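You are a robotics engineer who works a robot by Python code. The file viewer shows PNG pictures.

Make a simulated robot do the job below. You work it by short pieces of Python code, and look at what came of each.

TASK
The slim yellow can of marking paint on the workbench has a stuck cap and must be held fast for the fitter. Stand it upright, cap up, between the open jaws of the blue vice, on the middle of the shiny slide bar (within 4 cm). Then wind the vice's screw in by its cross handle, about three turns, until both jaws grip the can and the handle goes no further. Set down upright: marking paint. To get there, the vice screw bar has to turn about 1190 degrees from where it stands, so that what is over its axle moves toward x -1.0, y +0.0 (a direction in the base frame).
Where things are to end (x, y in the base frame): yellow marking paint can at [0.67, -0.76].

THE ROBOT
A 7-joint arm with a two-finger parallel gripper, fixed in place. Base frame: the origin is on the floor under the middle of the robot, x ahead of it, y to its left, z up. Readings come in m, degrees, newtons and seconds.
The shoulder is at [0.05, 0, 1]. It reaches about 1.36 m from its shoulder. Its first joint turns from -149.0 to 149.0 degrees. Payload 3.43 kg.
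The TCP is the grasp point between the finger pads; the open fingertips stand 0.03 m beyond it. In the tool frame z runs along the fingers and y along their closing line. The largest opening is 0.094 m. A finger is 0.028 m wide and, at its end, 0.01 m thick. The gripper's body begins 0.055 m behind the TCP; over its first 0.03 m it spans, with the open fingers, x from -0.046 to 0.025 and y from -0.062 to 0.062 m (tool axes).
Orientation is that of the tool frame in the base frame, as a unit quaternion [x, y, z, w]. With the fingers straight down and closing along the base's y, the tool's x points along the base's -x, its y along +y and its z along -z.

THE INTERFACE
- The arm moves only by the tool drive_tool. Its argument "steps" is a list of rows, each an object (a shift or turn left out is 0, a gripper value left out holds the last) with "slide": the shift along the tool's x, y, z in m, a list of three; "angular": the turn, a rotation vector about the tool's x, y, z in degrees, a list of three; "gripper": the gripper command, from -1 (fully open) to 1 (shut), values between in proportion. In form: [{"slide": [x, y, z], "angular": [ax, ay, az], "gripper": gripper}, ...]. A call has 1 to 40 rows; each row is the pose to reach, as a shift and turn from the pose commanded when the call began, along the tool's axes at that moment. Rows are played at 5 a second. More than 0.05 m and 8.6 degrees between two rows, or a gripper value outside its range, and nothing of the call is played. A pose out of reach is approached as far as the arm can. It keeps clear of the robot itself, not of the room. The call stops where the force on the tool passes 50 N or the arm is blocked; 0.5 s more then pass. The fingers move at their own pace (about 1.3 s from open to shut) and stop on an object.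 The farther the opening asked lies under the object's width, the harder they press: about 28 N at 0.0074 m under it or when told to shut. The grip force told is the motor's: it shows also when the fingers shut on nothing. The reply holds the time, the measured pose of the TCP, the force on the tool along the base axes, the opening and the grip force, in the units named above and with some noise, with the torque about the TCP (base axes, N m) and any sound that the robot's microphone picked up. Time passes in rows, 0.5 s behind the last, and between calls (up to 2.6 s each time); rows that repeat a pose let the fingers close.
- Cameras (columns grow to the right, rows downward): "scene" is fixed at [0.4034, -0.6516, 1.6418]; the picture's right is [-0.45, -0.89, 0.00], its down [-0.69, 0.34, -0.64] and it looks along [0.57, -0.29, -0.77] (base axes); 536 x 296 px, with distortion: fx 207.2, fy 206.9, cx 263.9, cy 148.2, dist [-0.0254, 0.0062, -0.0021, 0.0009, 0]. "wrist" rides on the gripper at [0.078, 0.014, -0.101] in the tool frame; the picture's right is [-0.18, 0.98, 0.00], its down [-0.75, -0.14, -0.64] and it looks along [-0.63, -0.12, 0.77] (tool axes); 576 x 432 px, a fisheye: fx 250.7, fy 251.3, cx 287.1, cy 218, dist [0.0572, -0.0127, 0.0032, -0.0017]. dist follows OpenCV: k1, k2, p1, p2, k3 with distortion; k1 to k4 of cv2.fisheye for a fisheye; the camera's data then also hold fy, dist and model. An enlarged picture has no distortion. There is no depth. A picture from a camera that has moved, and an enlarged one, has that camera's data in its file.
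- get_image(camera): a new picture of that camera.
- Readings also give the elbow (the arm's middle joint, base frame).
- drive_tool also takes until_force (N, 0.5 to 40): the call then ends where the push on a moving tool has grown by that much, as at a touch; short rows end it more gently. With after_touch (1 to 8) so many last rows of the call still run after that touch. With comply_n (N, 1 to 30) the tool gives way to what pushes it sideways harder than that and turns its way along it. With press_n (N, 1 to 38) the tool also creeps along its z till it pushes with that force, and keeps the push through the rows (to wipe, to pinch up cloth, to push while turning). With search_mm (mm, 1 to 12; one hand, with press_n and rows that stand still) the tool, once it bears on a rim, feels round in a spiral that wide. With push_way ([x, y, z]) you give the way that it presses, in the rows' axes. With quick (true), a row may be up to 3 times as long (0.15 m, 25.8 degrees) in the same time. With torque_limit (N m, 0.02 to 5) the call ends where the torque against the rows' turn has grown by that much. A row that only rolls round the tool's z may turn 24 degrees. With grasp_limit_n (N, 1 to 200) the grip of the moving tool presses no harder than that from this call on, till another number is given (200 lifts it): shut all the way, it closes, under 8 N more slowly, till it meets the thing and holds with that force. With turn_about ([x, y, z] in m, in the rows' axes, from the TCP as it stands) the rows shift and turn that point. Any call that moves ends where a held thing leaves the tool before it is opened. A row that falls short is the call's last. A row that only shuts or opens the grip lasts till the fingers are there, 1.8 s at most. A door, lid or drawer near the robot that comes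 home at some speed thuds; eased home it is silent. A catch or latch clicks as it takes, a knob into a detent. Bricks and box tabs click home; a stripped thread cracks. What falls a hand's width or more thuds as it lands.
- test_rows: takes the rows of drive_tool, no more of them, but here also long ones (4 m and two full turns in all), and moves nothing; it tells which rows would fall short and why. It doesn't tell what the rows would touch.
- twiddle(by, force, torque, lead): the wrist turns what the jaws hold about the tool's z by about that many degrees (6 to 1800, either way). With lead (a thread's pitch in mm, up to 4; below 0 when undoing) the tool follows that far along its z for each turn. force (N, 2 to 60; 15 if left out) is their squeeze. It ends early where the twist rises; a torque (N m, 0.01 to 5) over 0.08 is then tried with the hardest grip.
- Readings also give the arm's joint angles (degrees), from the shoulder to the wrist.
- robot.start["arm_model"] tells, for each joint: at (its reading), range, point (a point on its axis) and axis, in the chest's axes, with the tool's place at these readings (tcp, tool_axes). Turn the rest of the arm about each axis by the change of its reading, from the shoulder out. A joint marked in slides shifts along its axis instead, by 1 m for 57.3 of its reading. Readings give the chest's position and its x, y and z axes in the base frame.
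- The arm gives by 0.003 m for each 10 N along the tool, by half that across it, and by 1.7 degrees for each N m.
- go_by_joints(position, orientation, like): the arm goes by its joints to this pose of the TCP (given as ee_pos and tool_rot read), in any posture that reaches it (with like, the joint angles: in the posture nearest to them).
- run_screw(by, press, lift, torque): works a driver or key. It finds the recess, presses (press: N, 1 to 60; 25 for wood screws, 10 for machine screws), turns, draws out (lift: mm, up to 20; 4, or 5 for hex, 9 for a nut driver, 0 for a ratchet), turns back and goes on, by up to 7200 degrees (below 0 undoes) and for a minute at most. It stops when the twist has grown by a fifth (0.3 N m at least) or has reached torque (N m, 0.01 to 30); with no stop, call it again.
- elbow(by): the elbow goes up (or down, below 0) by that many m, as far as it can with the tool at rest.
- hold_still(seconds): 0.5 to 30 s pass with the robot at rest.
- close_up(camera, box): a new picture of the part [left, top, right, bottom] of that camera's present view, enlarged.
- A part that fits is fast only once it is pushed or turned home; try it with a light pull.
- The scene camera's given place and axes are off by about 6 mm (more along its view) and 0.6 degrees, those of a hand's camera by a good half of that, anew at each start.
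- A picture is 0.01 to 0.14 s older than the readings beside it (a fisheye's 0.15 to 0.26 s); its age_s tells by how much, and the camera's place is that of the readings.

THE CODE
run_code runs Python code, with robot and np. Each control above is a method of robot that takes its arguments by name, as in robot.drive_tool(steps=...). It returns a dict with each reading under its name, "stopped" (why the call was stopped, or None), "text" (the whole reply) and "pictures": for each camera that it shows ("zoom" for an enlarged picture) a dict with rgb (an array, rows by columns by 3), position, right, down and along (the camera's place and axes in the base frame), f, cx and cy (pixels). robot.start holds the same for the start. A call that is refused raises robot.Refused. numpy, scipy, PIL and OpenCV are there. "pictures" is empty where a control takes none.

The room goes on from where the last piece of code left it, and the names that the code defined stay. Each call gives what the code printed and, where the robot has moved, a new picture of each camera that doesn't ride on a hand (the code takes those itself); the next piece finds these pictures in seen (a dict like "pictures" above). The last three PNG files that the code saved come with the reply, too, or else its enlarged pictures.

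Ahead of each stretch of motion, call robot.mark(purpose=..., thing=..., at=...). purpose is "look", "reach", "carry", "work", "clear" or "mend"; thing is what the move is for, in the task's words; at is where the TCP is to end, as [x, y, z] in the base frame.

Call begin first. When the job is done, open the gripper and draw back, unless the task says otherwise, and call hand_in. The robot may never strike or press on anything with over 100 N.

Request:
begin()

```text
The code runs in /workdir/runs/start0.
time_s: 0.0
ee_pos: [0.9344, -0.3218, 1.1756]
tool_rot: [0.0, 1.0, 0.0, -0.001]
contact_force: [0.3, -0.8, -0.3]
wrist_torque: [-0.07, 0.0, 0.02]
grip_width: 0.0939
finger_force: 0.0
joint angles: [20.0, 111.8, 13.1, 16.3, 0.0, -111.8, -20.0]
elbow: [0.8434, -0.2887, 1.3407]
chest position: [0.0004, 0.0003, 0.9999]
chest axes: [[1.0, 0.0, 0.0], [0.0, 1.0, 0.0], [0.0, 0.0, 1.0]]
at 0 s; pictures: scene
```

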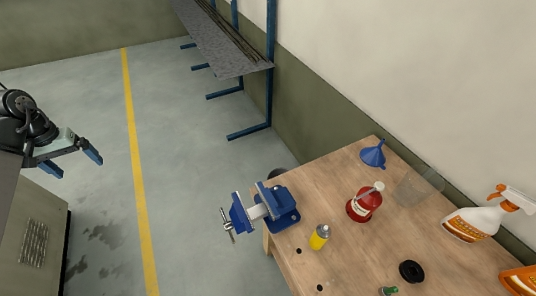

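```python
print(robot.start.keys())
print(robot.start['arm_model'])
print(robot.start['text'])
for k,v in robot.start['pictures'].items():
    print(k,{a:(b if a!='rgb' else b.shape) for a,b in v.items()})
z=robot.close_up(camera='scene',box=[205,165,345,265])
print({a:(b if a!='rgb' else b.shape) for a,b in z['pictures']['zoom'].items()})
z1=z['pictures']['zoom']
w=robot.get_image(camera='wrist')
from PIL import Image
Image.fromarray(z1['rgb']).save('z1.png')
Image.fromarray(w['pictures']['wrist']['rgb']).save('w.png')
print({a:(b if a!='rgb' else b.shape) for a,b in w['pictures']['wrist'].items()})
Image.fromarray(robot.start['pictures']['scene']['rgb']).resize((1608,888),Image.LANCZOS).save('s.png')
```

```text
dict_keys(['stopped', 'text', 'time_s', 'ee_pos', 'tool_rot', 'contact_force', 'wrist_torque', 'grip_width', 'finger_force', 'joint angles', 'elbow', 'chest position', 'chest axes', 'pictures', 'arm_model'])
{'at': [20.02, 111.76, 13.1, 16.29, 0.0, -111.76, -20.02], 'range': [[-147.0, 147.0], [38.0, 138.0], [0.0, 19.0], [0.0, 19.0], [-164.0, 164.0], [-115.0, 115.0], [-172.0, 172.0]], 'point': [[0.05, 0.0, -0.13], [0.05, 0.0, 0.0], [0.5811, -0.1935, 0.2256], [0.8466, -0.2902, 0.3384], [0.8466, -0.2902, 0.3384], [0.9339, -0.322, 0.3755], [0.9339, -0.322, 0.3105]], 'axis': [[0.0, 0.0, -1.0], [-0.3423, -0.9396, 0.0], [0.8726, -0.3179, 0.3707], [0.8726, -0.3179, 0.3707], [0.8726, -0.3179, 0.3707], [-0.3423, -0.9396, 0.0001], [0.0, 0.0, -1.0]], 'slides': [False, False, True, True, False, False, False], 'tcp': [0.9339, -0.322, 0.1755], 'tool_axes': [[-1.0, 0.0, 0.0], [0.0, 1.0, 0.0], [0.0, 0.0, -1.0]]}
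time_s: 0.0
ee_pos: [0.9344, -0.3218, 1.1756]
tool_rot: [0.0, 1.0, 0.0, -0.001]
contact_force: [0.3, -0.8, -0.3]
wrist_torque: [-0.07, 0.0, 0.02]
grip_width: 0.0939
finger_force: 0.0
joint angles: [20.0, 111.8, 13.1, 16.3, 0.0, -111.8, -20.0]
elbow: [0.8434, -0.2887, 1.3407]
chest position: [0.0004, 0.0003, 0.9999]
chest axes: [[1.0, 0.0, 0.0], [0.0, 1.0, 0.0], [0.0, 0.0, 1.0]]
scene {'position': array([ 0.4034, -0.6516,  1.6418]), 'right': array([-0.448, -0.894,  0.   ]), 'down': array([-0.6866,  0.3441, -0.6404]), 'along': array([ 0.5725, -0.2869, -0.768 ]), 'f': 207.2, 'cx': 263.9, 'cy': 148.2, 'fy': 206.9, 'dist': array([-0.0254,  0.0062, -0.0021,  0.0009,  0.    ]), 'model': 'radial', 'age_s': 0.09, 'rgb': (296, 536, 3)}
wrist {'position': array([ 0.8577, -0.3076,  1.277 ]), 'right': array([1.844e-01, 9.828e-01, 8.000e-04]), 'down': array([ 0.7541, -0.142 ,  0.6413]), 'along': array([ 0.6304, -0.1178, -0.7673]), 'f': 250.7, 'cx': 287.1, 'cy': 218.0, 'fy': 251.3, 'dist': array([ 0.0572, -0.0127,  0.0032, -0.0017]), 'model': 'fisheye', 'age_s': 0.222, 'rgb': (432, 576, 3)}
{'position': array([ 0.4034, -0.6516,  1.6418]), 'right': array([-0.448, -0.894,  0.   ]), 'down': array([-0.6866,  0.3441, -0.6404]), 'along': array([ 0.5725, -0.2869, -0.768 ]), 'f': 597.7, 'cx': 235.7, 'cy': -48.8, 'age_s': 0.09, 'rgb': (294, 536, 3)}
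{'position': array([ 0.8577, -0.3076,  1.277 ]), 'right': array([1.844e-01, 9.828e-01, 8.000e-04]), 'down': array([ 0.7541, -0.142 ,  0.6413]), 'along': array([ 0.6304, -0.1178, -0.7673]), 'f': 250.7, 'cx': 287.1, 'cy': 218.0, 'fy': 251.3, 'dist': array([ 0.0572, -0.0127,  0.0032, -0.0017]), 'model': 'fisheye', 'age_s': 0.222, 'rgb': (432, 576, 3)}
at 0 s; pictures: z1.png, w.png, s.png
```

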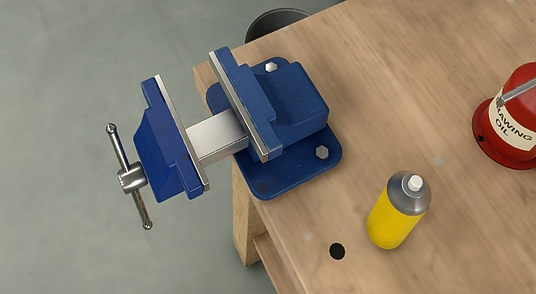

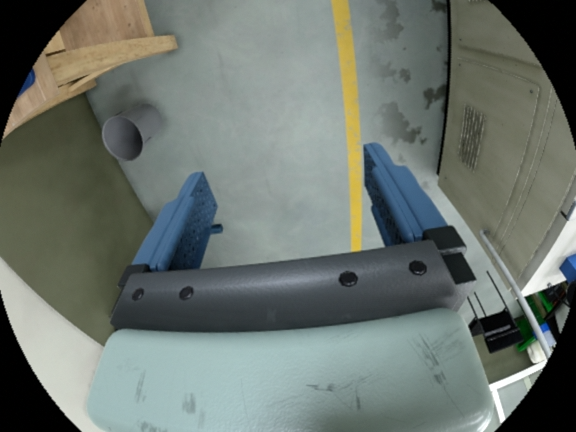

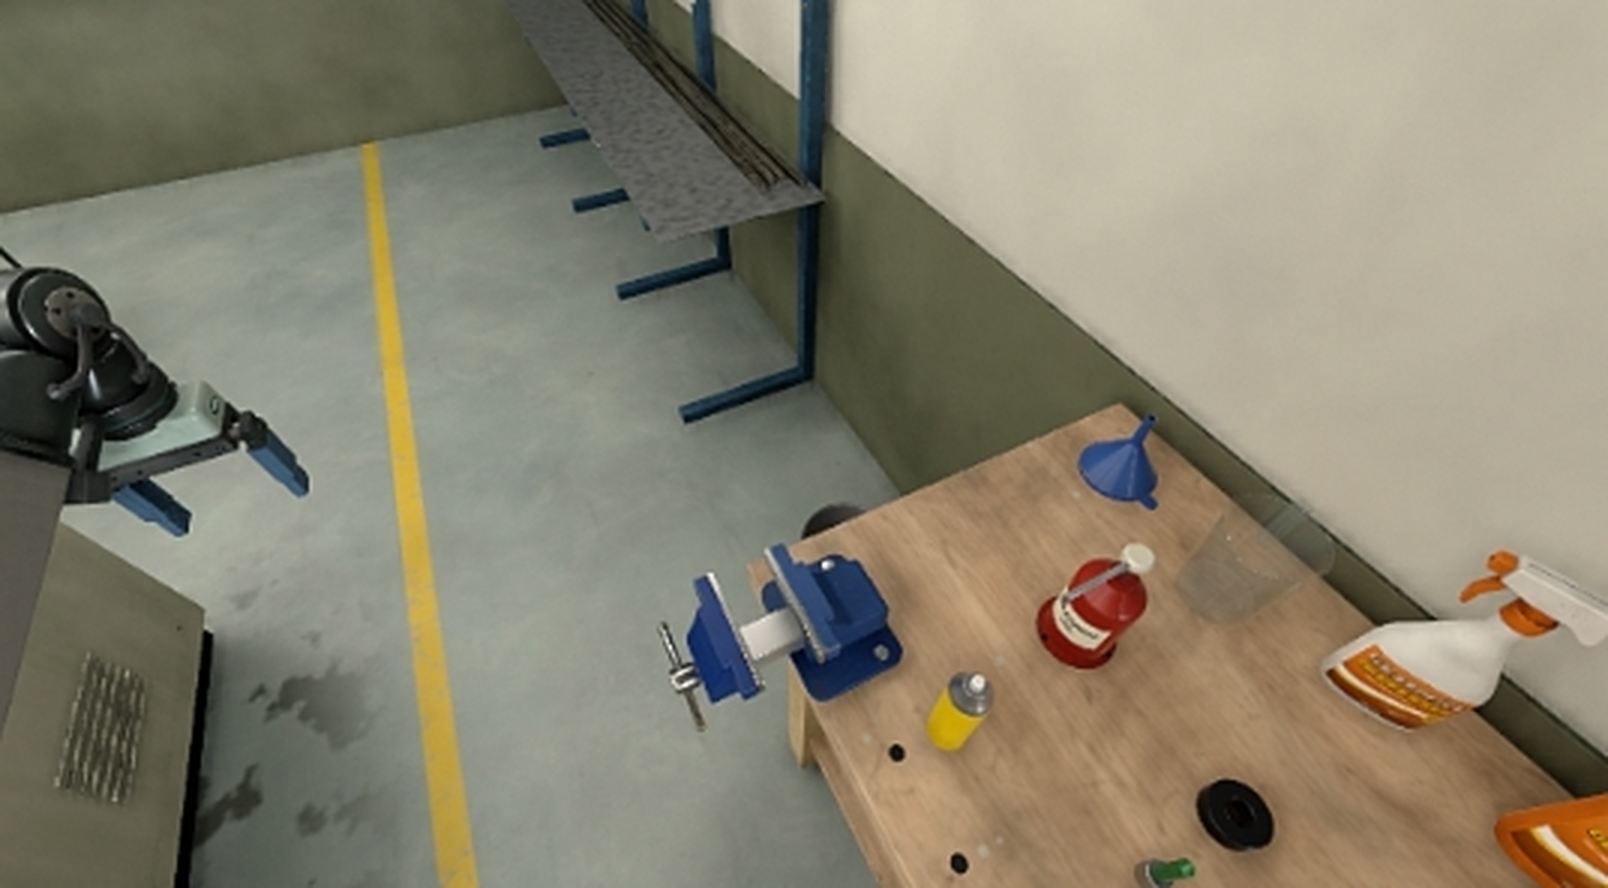

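```python
import cv2
from scipy.spatial.transform import Rotation as R
def ray(p,u,v):
    m=p.get('model')
    K=np.array([[p['f'],0,p['cx']],[0,p.get('fy',p['f']),p['cy']],[0,0,1.]])
    pt=np.array([[[u,v]]],float)
    if m=='fisheye':
        x,y=cv2.fisheye.undistortPoints(pt,K,np.array(p['dist'],float))[0,0]
    elif m=='radial':
        x,y=cv2.undistortPoints(pt,K,np.array(p['dist'],float))[0,0]
    else:
        x,y=(u-p['cx'])/p['f'],(v-p['cy'])/p.get('fy',p['f'])
    d=x*np.array(p['right'])+y*np.array(p['down'])+np.array(p['along'])
    return np.array(p['position']),d/np.linalg.norm(d)
def hit(p,u,v,z,ax=2):
    o,d=ray(p,u,v); return o+d*(z-o[ax])/d[ax]
def proj(p,P):
    P=np.atleast_2d(np.array(P,float))-p['position']
    c=np.stack([P@p['right'],P@p['down'],P@p['along']],1)
    K=np.array([[p['f'],0,p['cx']],[0,p.get('fy',p['f']),p['cy']],[0,0,1.]])
    m=p.get('model')
    if m=='fisheye':
        return cv2.fisheye.projectPoints(c[:,None,:],np.zeros(3),np.zeros(3),K,np.array(p['dist'],float))[0][:,0]
    if m=='radial':
        return cv2.projectPoints(c,np.zeros(3),np.zeros(3),K,np.array(p['dist'],float))[0][:,0]
    return c[:,:2]/c[:,2:]*p['f']+[p['cx'],p['cy']]
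def save(p,name,s=2):
    im=Image.fromarray(p['rgb']); im.resize((im.width*s,im.height*s),Image.LANCZOS).save(name)
def avgzoom(cam,box,n=4):
    ps=[robot.close_up(camera=cam,box=box)['pictures']['zoom'] for i in range(n)]
    p=dict(ps[0]); p['rgb']=np.mean([q['rgb'] for q in ps],0).round().astype(np.uint8); return p
za=avgzoom('scene',[212,178,312,248]); save(za,'za.png',3)
zb=avgzoom('scene',[290,215,350,257]); save(zb,'zb.png',3)
zc=avgzoom('scene',[205,200,265,248]); save(zc,'zc.png',3)
for p in (za,zb,zc): print(p['rgb'].shape,p['f'],p['cx'],p['cy'])
```

```text
(294, 536, 3) 854.2 276.2 -123.3
(294, 536, 3) 1406.6 -116.6 -456.7
(294, 536, 3) 1240.4 442.8 -311.7
at 0 s; pictures: za.png, zb.png, zc.png
```

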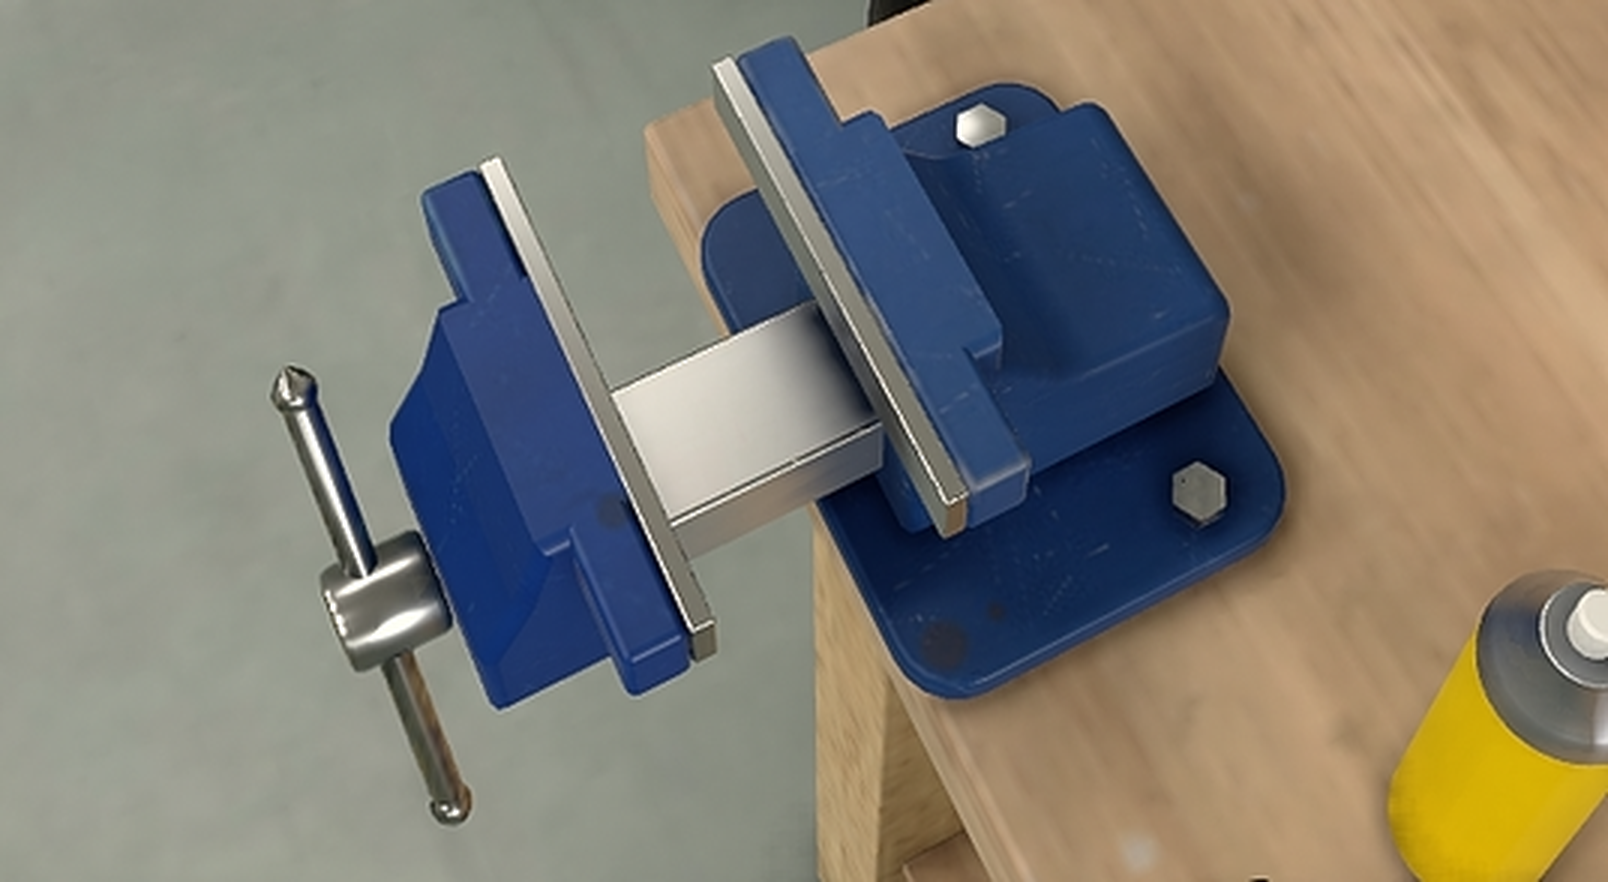

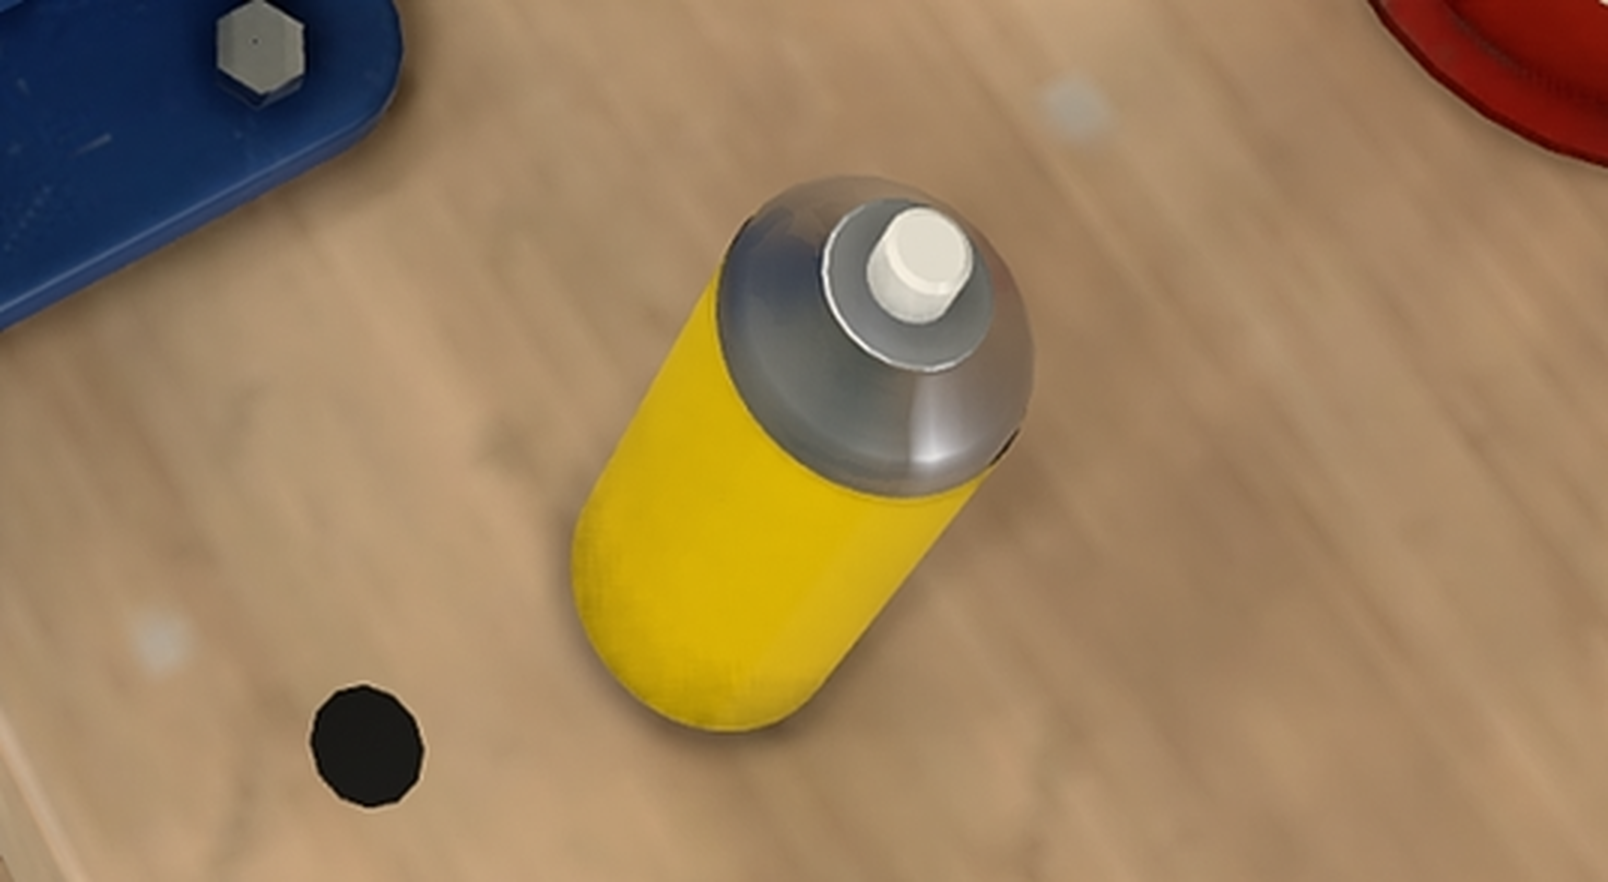

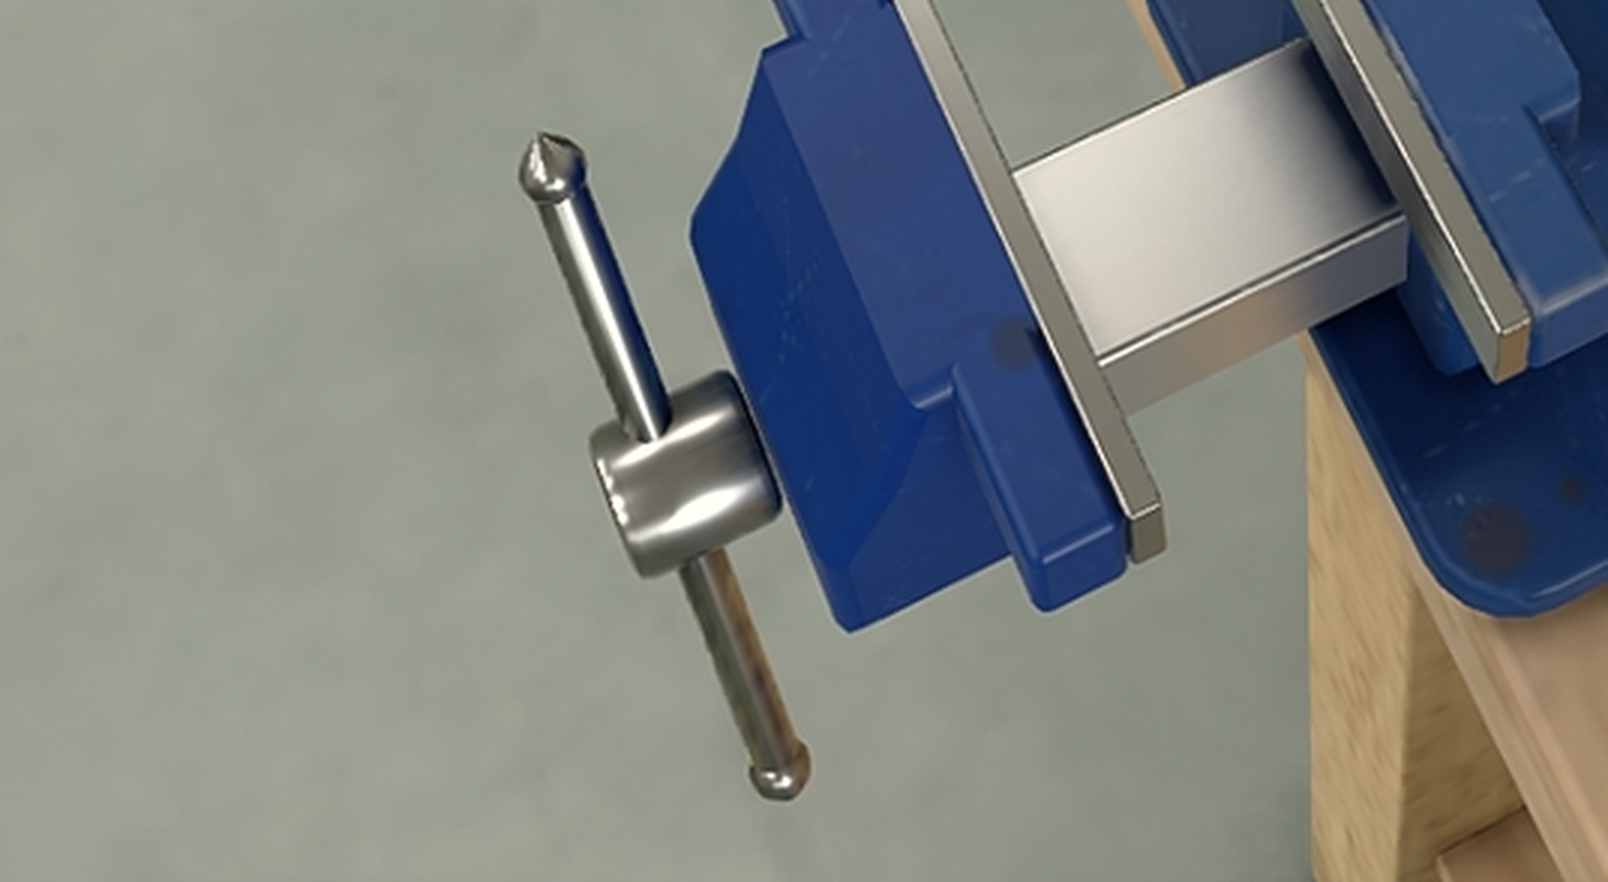

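```python
np.set_printoptions(precision=4,suppress=True,linewidth=150)
def H(p,U,V,z,s=3,ax=2): return hit(p,(U+.5)/s-.5,(V+.5)/s-.5,z,ax)
pts={'bar_a':(615,394),'bar_b':(815,301),'bar_c':(878,422),'bar_d':(670,520),
'mj_far':(498,158),'mj_near':(714,620),'fj_far':(712,64),'fj_near':(946,502),'bench_corner':(645,128),'bench_edge':(1000,860),'hub':(385,600)}
for z in (0.85,0.9,0.95,1.0,1.05):
    print('z',z)
    for k,(U,V) in pts.items(): print('  ',k,H(za,U,V,z))
    print('  canbottom',H(zb,712,585,z),'cantop',H(zb,875,335,z),'nozzle',H(zb,928,250,z))
```

```text
z 0.85
   bar_a [ 0.7384 -0.7421  0.85  ]
   bar_b [ 0.7382 -0.814   0.85  ]
   bar_c [ 0.6921 -0.8136  0.85  ]
   bar_d [ 0.6931 -0.7411  0.85  ]
   mj_far [ 0.834 -0.74   0.85 ]
   mj_near [ 0.659  -0.7404  0.85  ]
   fj_far [ 0.8345 -0.8213  0.85  ]
   fj_near [ 0.6595 -0.8208  0.85  ]
   bench_corner [ 0.822  -0.7899  0.85  ]
   bench_edge [ 0.5606 -0.7851  0.85  ]
   hub [ 0.7096 -0.6529  0.85  ]
  canbottom [ 0.509  -0.9136  0.85  ] cantop [ 0.5309 -0.9657  0.85  ] nozzle [ 0.5389 -0.9839  0.85  ]
z 0.9
   bar_a [ 0.7173 -0.7364  0.9   ]
   bar_b [ 0.7171 -0.8037  0.9   ]
   bar_c [ 0.6739 -0.8034  0.9   ]
   bar_d [ 0.6748 -0.7354  0.9   ]
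   mj_far [ 0.8068 -0.7344  0.9   ]
   mj_near [ 0.6429 -0.7347  0.9   ]
   fj_far [ 0.8073 -0.8105  0.9   ]
   fj_near [ 0.6433 -0.8101  0.9   ]
   bench_corner [ 0.7955 -0.7811  0.9   ]
   bench_edge [ 0.5507 -0.7767  0.9   ]
   hub [ 0.6903 -0.6528  0.9   ]
  canbottom [ 0.5023 -0.8971  0.9   ] cantop [ 0.5228 -0.9458  0.9   ] nozzle [ 0.5304 -0.9629  0.9   ]
z 0.95
   bar_a [ 0.6961 -0.7307  0.95  ]
   bar_b [ 0.6959 -0.7935  0.95  ]
   bar_c [ 0.6557 -0.7932  0.95  ]
   bar_d [ 0.6565 -0.7298  0.95  ]
   mj_far [ 0.7796 -0.7289  0.95  ]
   mj_near [ 0.6268 -0.7291  0.95  ]
   fj_far [ 0.7801 -0.7998  0.95  ]
   fj_near [ 0.6272 -0.7994  0.95  ]
   bench_corner [ 0.7691 -0.7724  0.95  ]
   bench_edge [ 0.5407 -0.7683  0.95  ]
   hub [ 0.6709 -0.6528  0.95  ]
  canbottom [ 0.4956 -0.8805  0.95  ] cantop [ 0.5148 -0.926   0.95  ] nozzle [ 0.5218 -0.9419  0.95  ]
z 1.0
   bar_a [ 0.675 -0.725  1.   ]
   bar_b [ 0.6748 -0.7832  1.    ]
   bar_c [ 0.6374 -0.7829  1.    ]
   bar_d [ 0.6382 -0.7241  1.    ]
   mj_far [ 0.7525 -0.7233  1.    ]
   mj_near [ 0.6106 -0.7235  1.    ]
   fj_far [ 0.7529 -0.7891  1.    ]
   fj_near [ 0.611  -0.7887  1.    ]
   bench_corner [ 0.7427 -0.7637  1.    ]
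   bench_edge [ 0.5308 -0.7598  1.    ]
   hub [ 0.6516 -0.6527  1.    ]
  canbottom [ 0.489 -0.864  1.   ] cantop [ 0.5067 -0.9062  1.    ] nozzle [ 0.5132 -0.9209  1.    ]
z 1.05
   bar_a [ 0.6538 -0.7193  1.05  ]
   bar_b [ 0.6537 -0.773   1.05  ]
   bar_c [ 0.6192 -0.7727  1.05  ]
   bar_d [ 0.6199 -0.7185  1.05  ]
   mj_far [ 0.7253 -0.7177  1.05  ]
   mj_near [ 0.5945 -0.7179  1.05  ]
   fj_far [ 0.7256 -0.7784  1.05  ]
   fj_near [ 0.5948 -0.778   1.05  ]
   bench_corner [ 0.7162 -0.7549  1.05  ]
   bench_edge [ 0.5209 -0.7514  1.05  ]
   hub [ 0.6323 -0.6526  1.05  ]
  canbottom [ 0.4823 -0.8474  1.05  ] cantop [ 0.4987 -0.8863  1.05  ] nozzle [ 0.5047 -0.8999  1.05  ]
at 0 s; pictures: none, as the robot has not moved
```

```python
from scipy.optimize import brentq, least_squares
def zmid(a,b,x=0.67):
    z=brentq(lambda z:(H(za,*a,z)[0]+H(za,*b,z)[0])/2-x,0.5,1.3); return z,H(za,*a,z),H(za,*b,z)
print('bolts',zmid((981,125),(1199,490)))
print('plate',zmid((940,102),(1110,622)))
print('bar',zmid((715,347),(775,471)))
print('jaw',zmid((712,64),(946,502)))
print('jaw',zmid((498,158),(714,620)))
# can: outline points
bot=[(573,560),(580,610),(610,668),(660,715),(720,732),(770,724),(805,700)]
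top=[(718,300),(730,370),(770,435),(830,480),(900,497),(960,488),(1034,360),(1020,290),(980,230),(860,176),(790,190)]
for zb_ in (0.88,0.90,0.92):
    P=np.array([H(zb,*q,zb_) for q in bot])
    def res(x):
        Q=np.array([H(zb,*q,x[3]) for q in top[:6]])
        return np.r_[np.hypot(*(P[:,:2]-x[:2]).T)-x[2],np.hypot(*(Q[:,:2]-x[:2]).T)-x[2]]
    s=least_squares(res,[0.5,-0.89,0.025,1.02]); 
    zz=np.linspace(0.95,1.15,401); d=[np.hypot(*(H(zb,928,248,z)[:2]-s.x[:2])) for z in zz]
    print(zb_,s.x,np.abs(s.fun).max(),'nozzle top',zz[np.argmin(d)],min(d))
sc=robot.start['pictures']['scene']
print('cabinet',hit(sc,70,211,0),hit(sc,63,295,0))
for y in (-0.645,-0.65): print(H(zc,552,168,0.67,ax=0),H(zc,675,478,0.67,ax=0),H(zc,780,772,0.67,ax=0))
print(H(zc,612,505,0.67,ax=0),H(zc,760,440,0.67,ax=0))
zg=avgzoom('scene',[10,115,120,190]); save(zg,'zg.png',3)
```

```text
bolts (0.9278110918957868, array([ 0.7348, -0.8706,  0.9278]), array([ 0.6052, -0.8699,  0.9278]))
plate (0.9175087207105839, array([ 0.7526, -0.866 ,  0.9175]), array([ 0.5874, -0.8311,  0.9175]))
bar (0.9653846277551413, array([ 0.6897, -0.7593,  0.9654]), array([ 0.6503, -0.7589,  0.9654]))
jaw (1.0274741136050074, array([ 0.7379, -0.7832,  1.0275]), array([ 0.6021, -0.7828,  1.0275]))
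jaw (1.026614170555956, array([ 0.738 , -0.7203,  1.0266]), array([ 0.602 , -0.7206,  1.0266]))
0.88 [ 0.5051 -0.9027  0.0225  1.0086] 0.0003261155625827773 nozzle top 1.0445 0.0007714287589200848
0.9 [ 0.5025 -0.8961  0.0219  1.0252] 0.00031755113652371866 nozzle top 1.0599999999999998 0.000755480307186238
0.92 [ 0.4998 -0.8895  0.0213  1.0419] 0.00030899234711477194 nozzle top 1.0759999999999998 0.0007337174392125058
cabinet [1.7381 0.497  0.    ] [ 1.0882  0.4887 -0.    ]
[ 0.67   -0.6506  1.0901] [ 0.67  -0.651  0.952] [ 0.67   -0.6493  0.7679]
[ 0.67   -0.6506  1.0901] [ 0.67  -0.651  0.952] [ 0.67   -0.6493  0.7679]
[ 0.67   -0.639   0.9534] [ 0.67   -0.6675  0.9507]
at 0 s; pictures: zg.png
```

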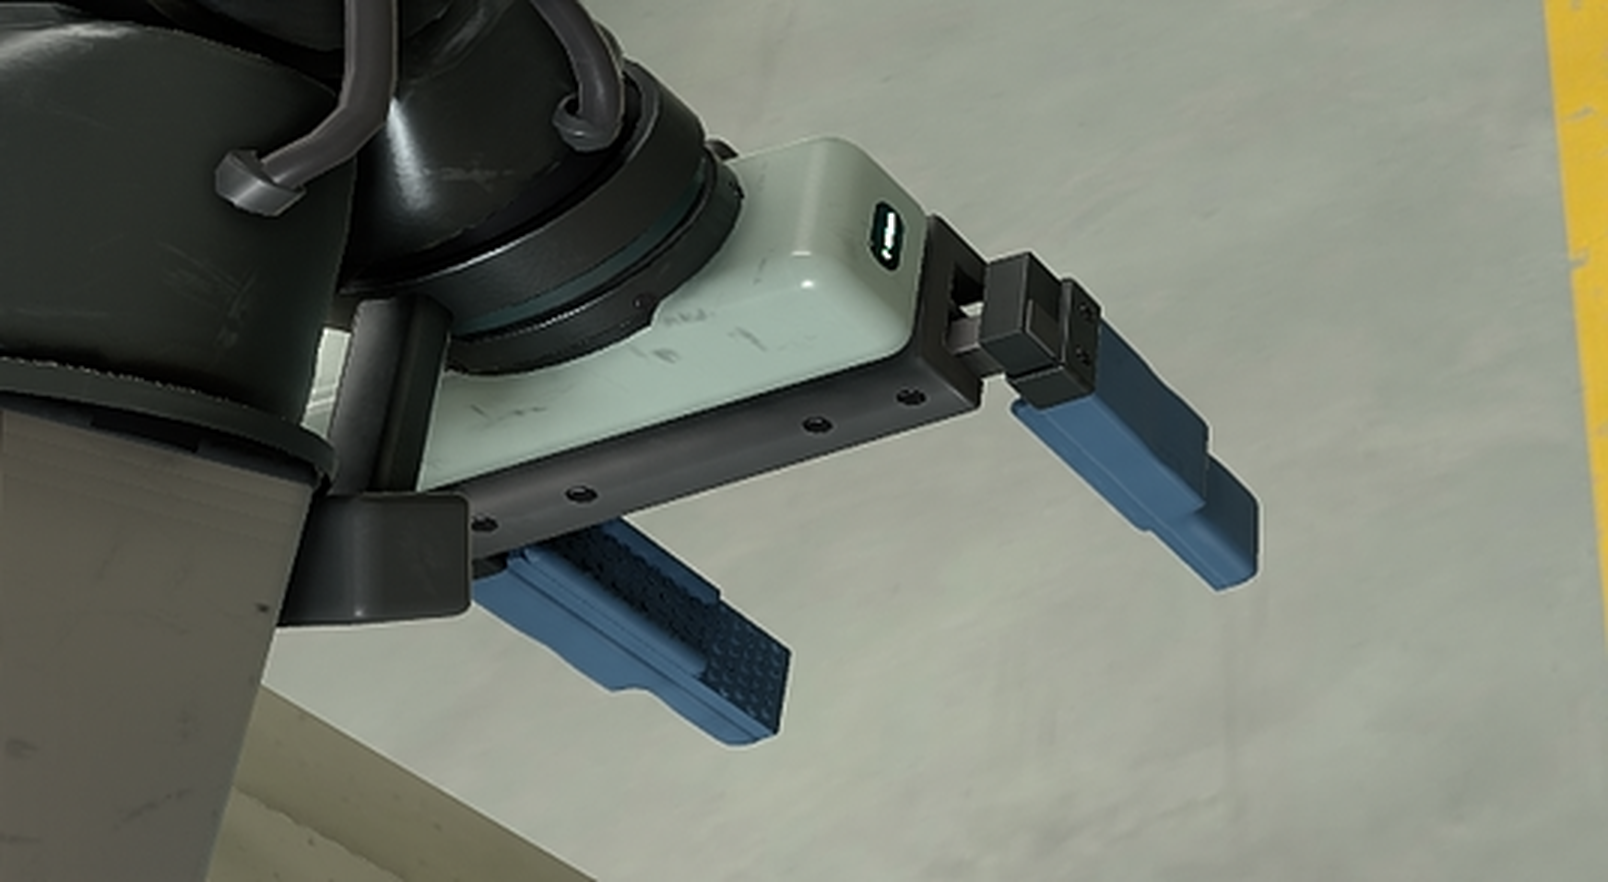

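```python
T=np.array(robot.start['ee_pos'])
for sy in (1,-1):
    for sx in (1,-1):
        for th in (0.047,0.057):
            print(sy,sx,th,(proj(zg,T+[sx*0.014,sy*th,-0.03])[0]+.5)*3-.5)
R0=R.from_quat([0,1,0,0])
cmd={'p':T.copy(),'R':R.from_quat(robot.start['tool_rot'])}
def rows_for(poses):
    Ri=cmd['R'].inv(); rows=[]
    for q in poses:
        p,Rm=q[0],q[1]
        r={'slide':[float(x) for x in Ri.apply(np.array(p)-cmd['p'])],'angular':[float(x) for x in (Ri*Rm).as_rotvec(degrees=True)]}
        if len(q)>2 and q[2] is not None: r['gripper']=float(q[2])
        rows.append(r)
    return rows
log=[]
def drive(poses,show=True,**kw):
    r=robot.drive_tool(steps=rows_for(poses),**kw); log.append(r)
    if r['stopped'] or kw.get('comply_n') or kw.get('press_n'):
        cmd['p']=np.array(r['ee_pos']); cmd['R']=R.from_quat(r['tool_rot'])
    else:
        cmd['p']=np.array(poses[-1][0],float); cmd['R']=poses[-1][1]
    if show: print(r['text'])
    return r
RH=R.from_euler('x',-90,degrees=True)*R0
test=[([0.62,-0.70,1.17],R0),([0.502,-0.895,1.13],R0),([0.502,-0.895,1.02],R0),([0.502,-0.895,1.17],R0),([0.67,-0.76,1.17],R0),([0.67,-0.76,1.08],R0),([0.67,-0.76,1.17],R0),([0.67,-0.60,1.08],R.from_euler('x',-45,degrees=True)*R0),([0.67,-0.58,0.95],RH),([0.72,-0.63,0.95],RH),([0.67,-0.63,1.0],RH),([0.62,-0.63,0.95],RH),([0.67,-0.63,0.90],RH)]
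print(robot.test_rows(steps=rows_for(test))['text'])
```

```text
1 1 0.047 [780.5166 677.3513]
1 1 0.057 [732.7303 692.7543]
1 -1 0.047 [766.5112 765.3986]
1 -1 0.057 [717.3008 781.6839]
-1 1 0.047 [1207.8058  539.6227]
-1 1 0.057 [1251.0561  525.6818]
-1 -1 0.047 [1205.928   619.9807]
-1 -1 0.057 [1250.3452  605.2816]
every row is in reach
at 0 s; pictures: scene
```

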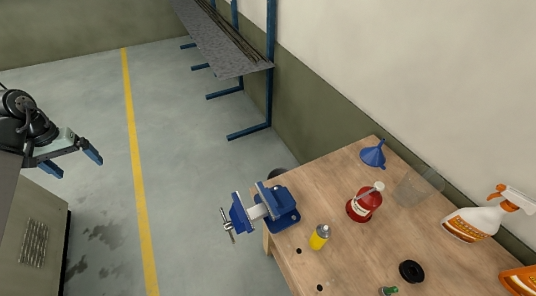

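```python
def ease(n):
    t=np.arange(1,n+1)/n; return t*t*(3-2*t)
def line(p1,n,Rm=None,g=None):
    p0=cmd['p'].copy(); Rm=Rm if Rm is not None else cmd['R']
    return [(p0+(np.array(p1)-p0)*s,Rm,g) for s in ease(n)]
robot.mark(purpose='reach',thing='yellow marking paint can',at=[0.502,-0.895,1.02])
r=drive(line([0.645,-0.705,1.16],16,R0,-1))
def wavg(n=3):
    ps=[robot.get_image(camera='wrist')['pictures']['wrist'] for i in range(n)]
    p=dict(ps[-1]); p['rgb']=np.mean([q['rgb'] for q in ps],0).round().astype(np.uint8); return p
w1=wavg(); save(w1,'w1.png',2); r1=r
```

```text
time_s: 3.6
ee_pos: [0.6448, -0.7056, 1.1592]
tool_rot: [0.0, 1.0, 0.0, -0.001]
contact_force: [-0.7, 0.3, -0.6]
wrist_torque: [0.05, 0.01, 0.02]
grip_width: 0.0939
finger_force: 0.0
joint angles: [49.9, 111.3, 12.6, 15.5, 0.0, -111.3, -49.9]
elbow: [0.5833, -0.6353, 1.3236]
joints allow a turn about the tool's z of: [220.0, -120.0]
chest position: [0.0004, 0.0003, 0.9999]
chest axes: [[1.0, 0.0, 0.0], [0.0, 1.0, 0.0], [0.0, 0.0, 1.0]]
at 4 s; pictures: scene, w1.png
```

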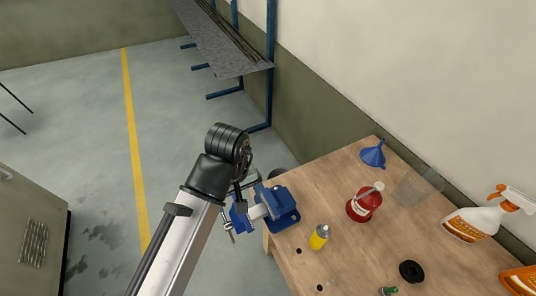

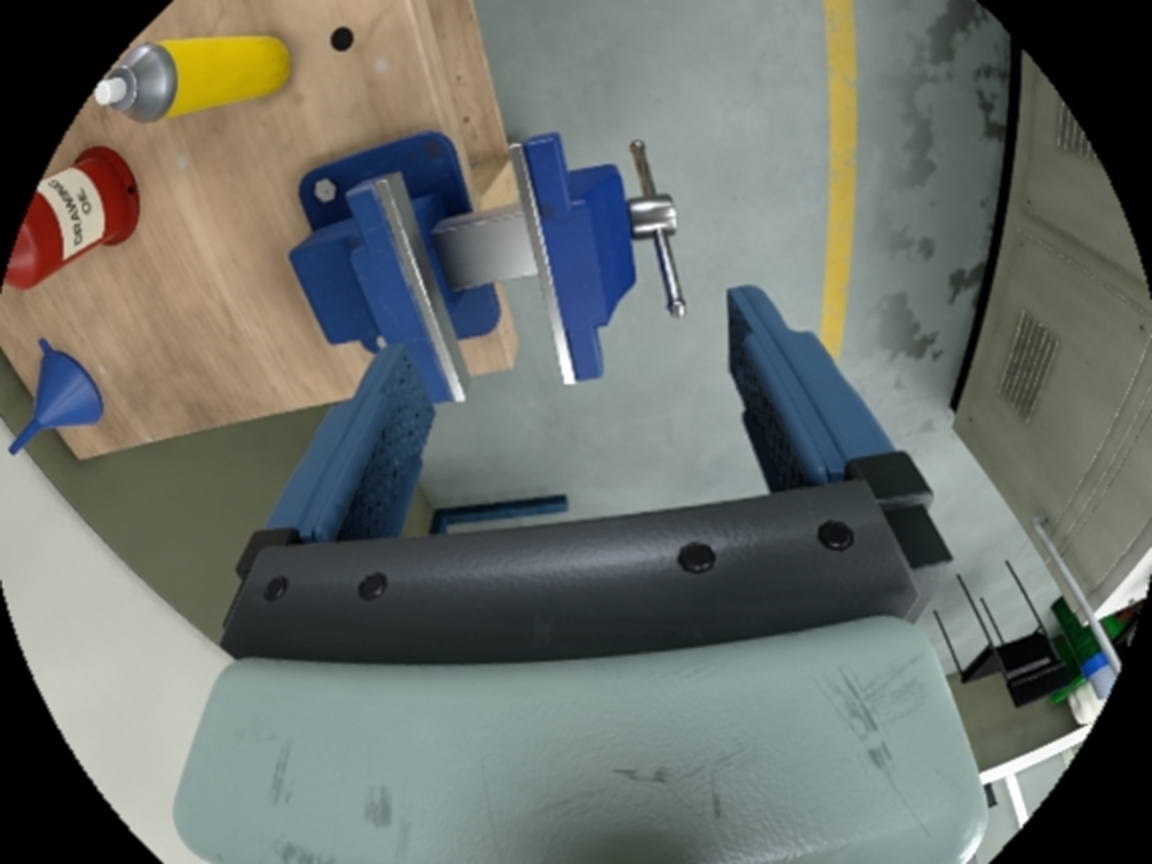

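```python
w1a=avgzoom('wrist',[140,50,360,215]); save(w1a,'w1a.png',3)
w1b=avgzoom('wrist',[35,0,190,100]); save(w1b,'w1b.png',2)
w1c=avgzoom('wrist',[160,120,420,300]); save(w1c,'w1c.png',2)
for p in (w1,w1a,w1b,w1c): print({a:(b if a!='rgb' else b.shape) for a,b in p.items()})
```

```text
{'position': array([ 0.5673, -0.6911,  1.2607]), 'right': array([0.1858, 0.9826, 0.0012]), 'down': array([ 0.7522, -0.143 ,  0.6433]), 'along': array([ 0.6323, -0.1186, -0.7657]), 'f': 250.7, 'cx': 287.1, 'cy': 218.0, 'fy': 251.3, 'dist': array([ 0.0572, -0.0127,  0.0032, -0.0017]), 'model': 'fisheye', 'age_s': 0.22, 'rgb': (432, 576, 3)}
{'position': array([ 0.5673, -0.6911,  1.2607]), 'right': array([0.1858, 0.9826, 0.0012]), 'down': array([ 0.7522, -0.143 ,  0.6433]), 'along': array([ 0.6323, -0.1186, -0.7657]), 'f': 520.2, 'cx': 397.2, 'cy': 517.4, 'age_s': 0.22, 'rgb': (576, 576, 3)}
{'position': array([ 0.5673, -0.6911,  1.2607]), 'right': array([0.1858, 0.9826, 0.0012]), 'down': array([ 0.7522, -0.143 ,  0.6433]), 'along': array([ 0.6323, -0.1186, -0.7657]), 'f': 336.5, 'cx': 721.5, 'cy': 721.5, 'age_s': 0.22, 'rgb': (576, 576, 3)}
{'position': array([ 0.5673, -0.6911,  1.2607]), 'right': array([0.1858, 0.9826, 0.0012]), 'down': array([ 0.7522, -0.143 ,  0.6433]), 'along': array([ 0.6323, -0.1186, -0.7657]), 'f': 488.5, 'cx': 280.2, 'cy': 306.9, 'age_s': 0.22, 'rgb': (576, 576, 3)}
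at 4 s; pictures: w1a.png, w1b.png, w1c.png
```

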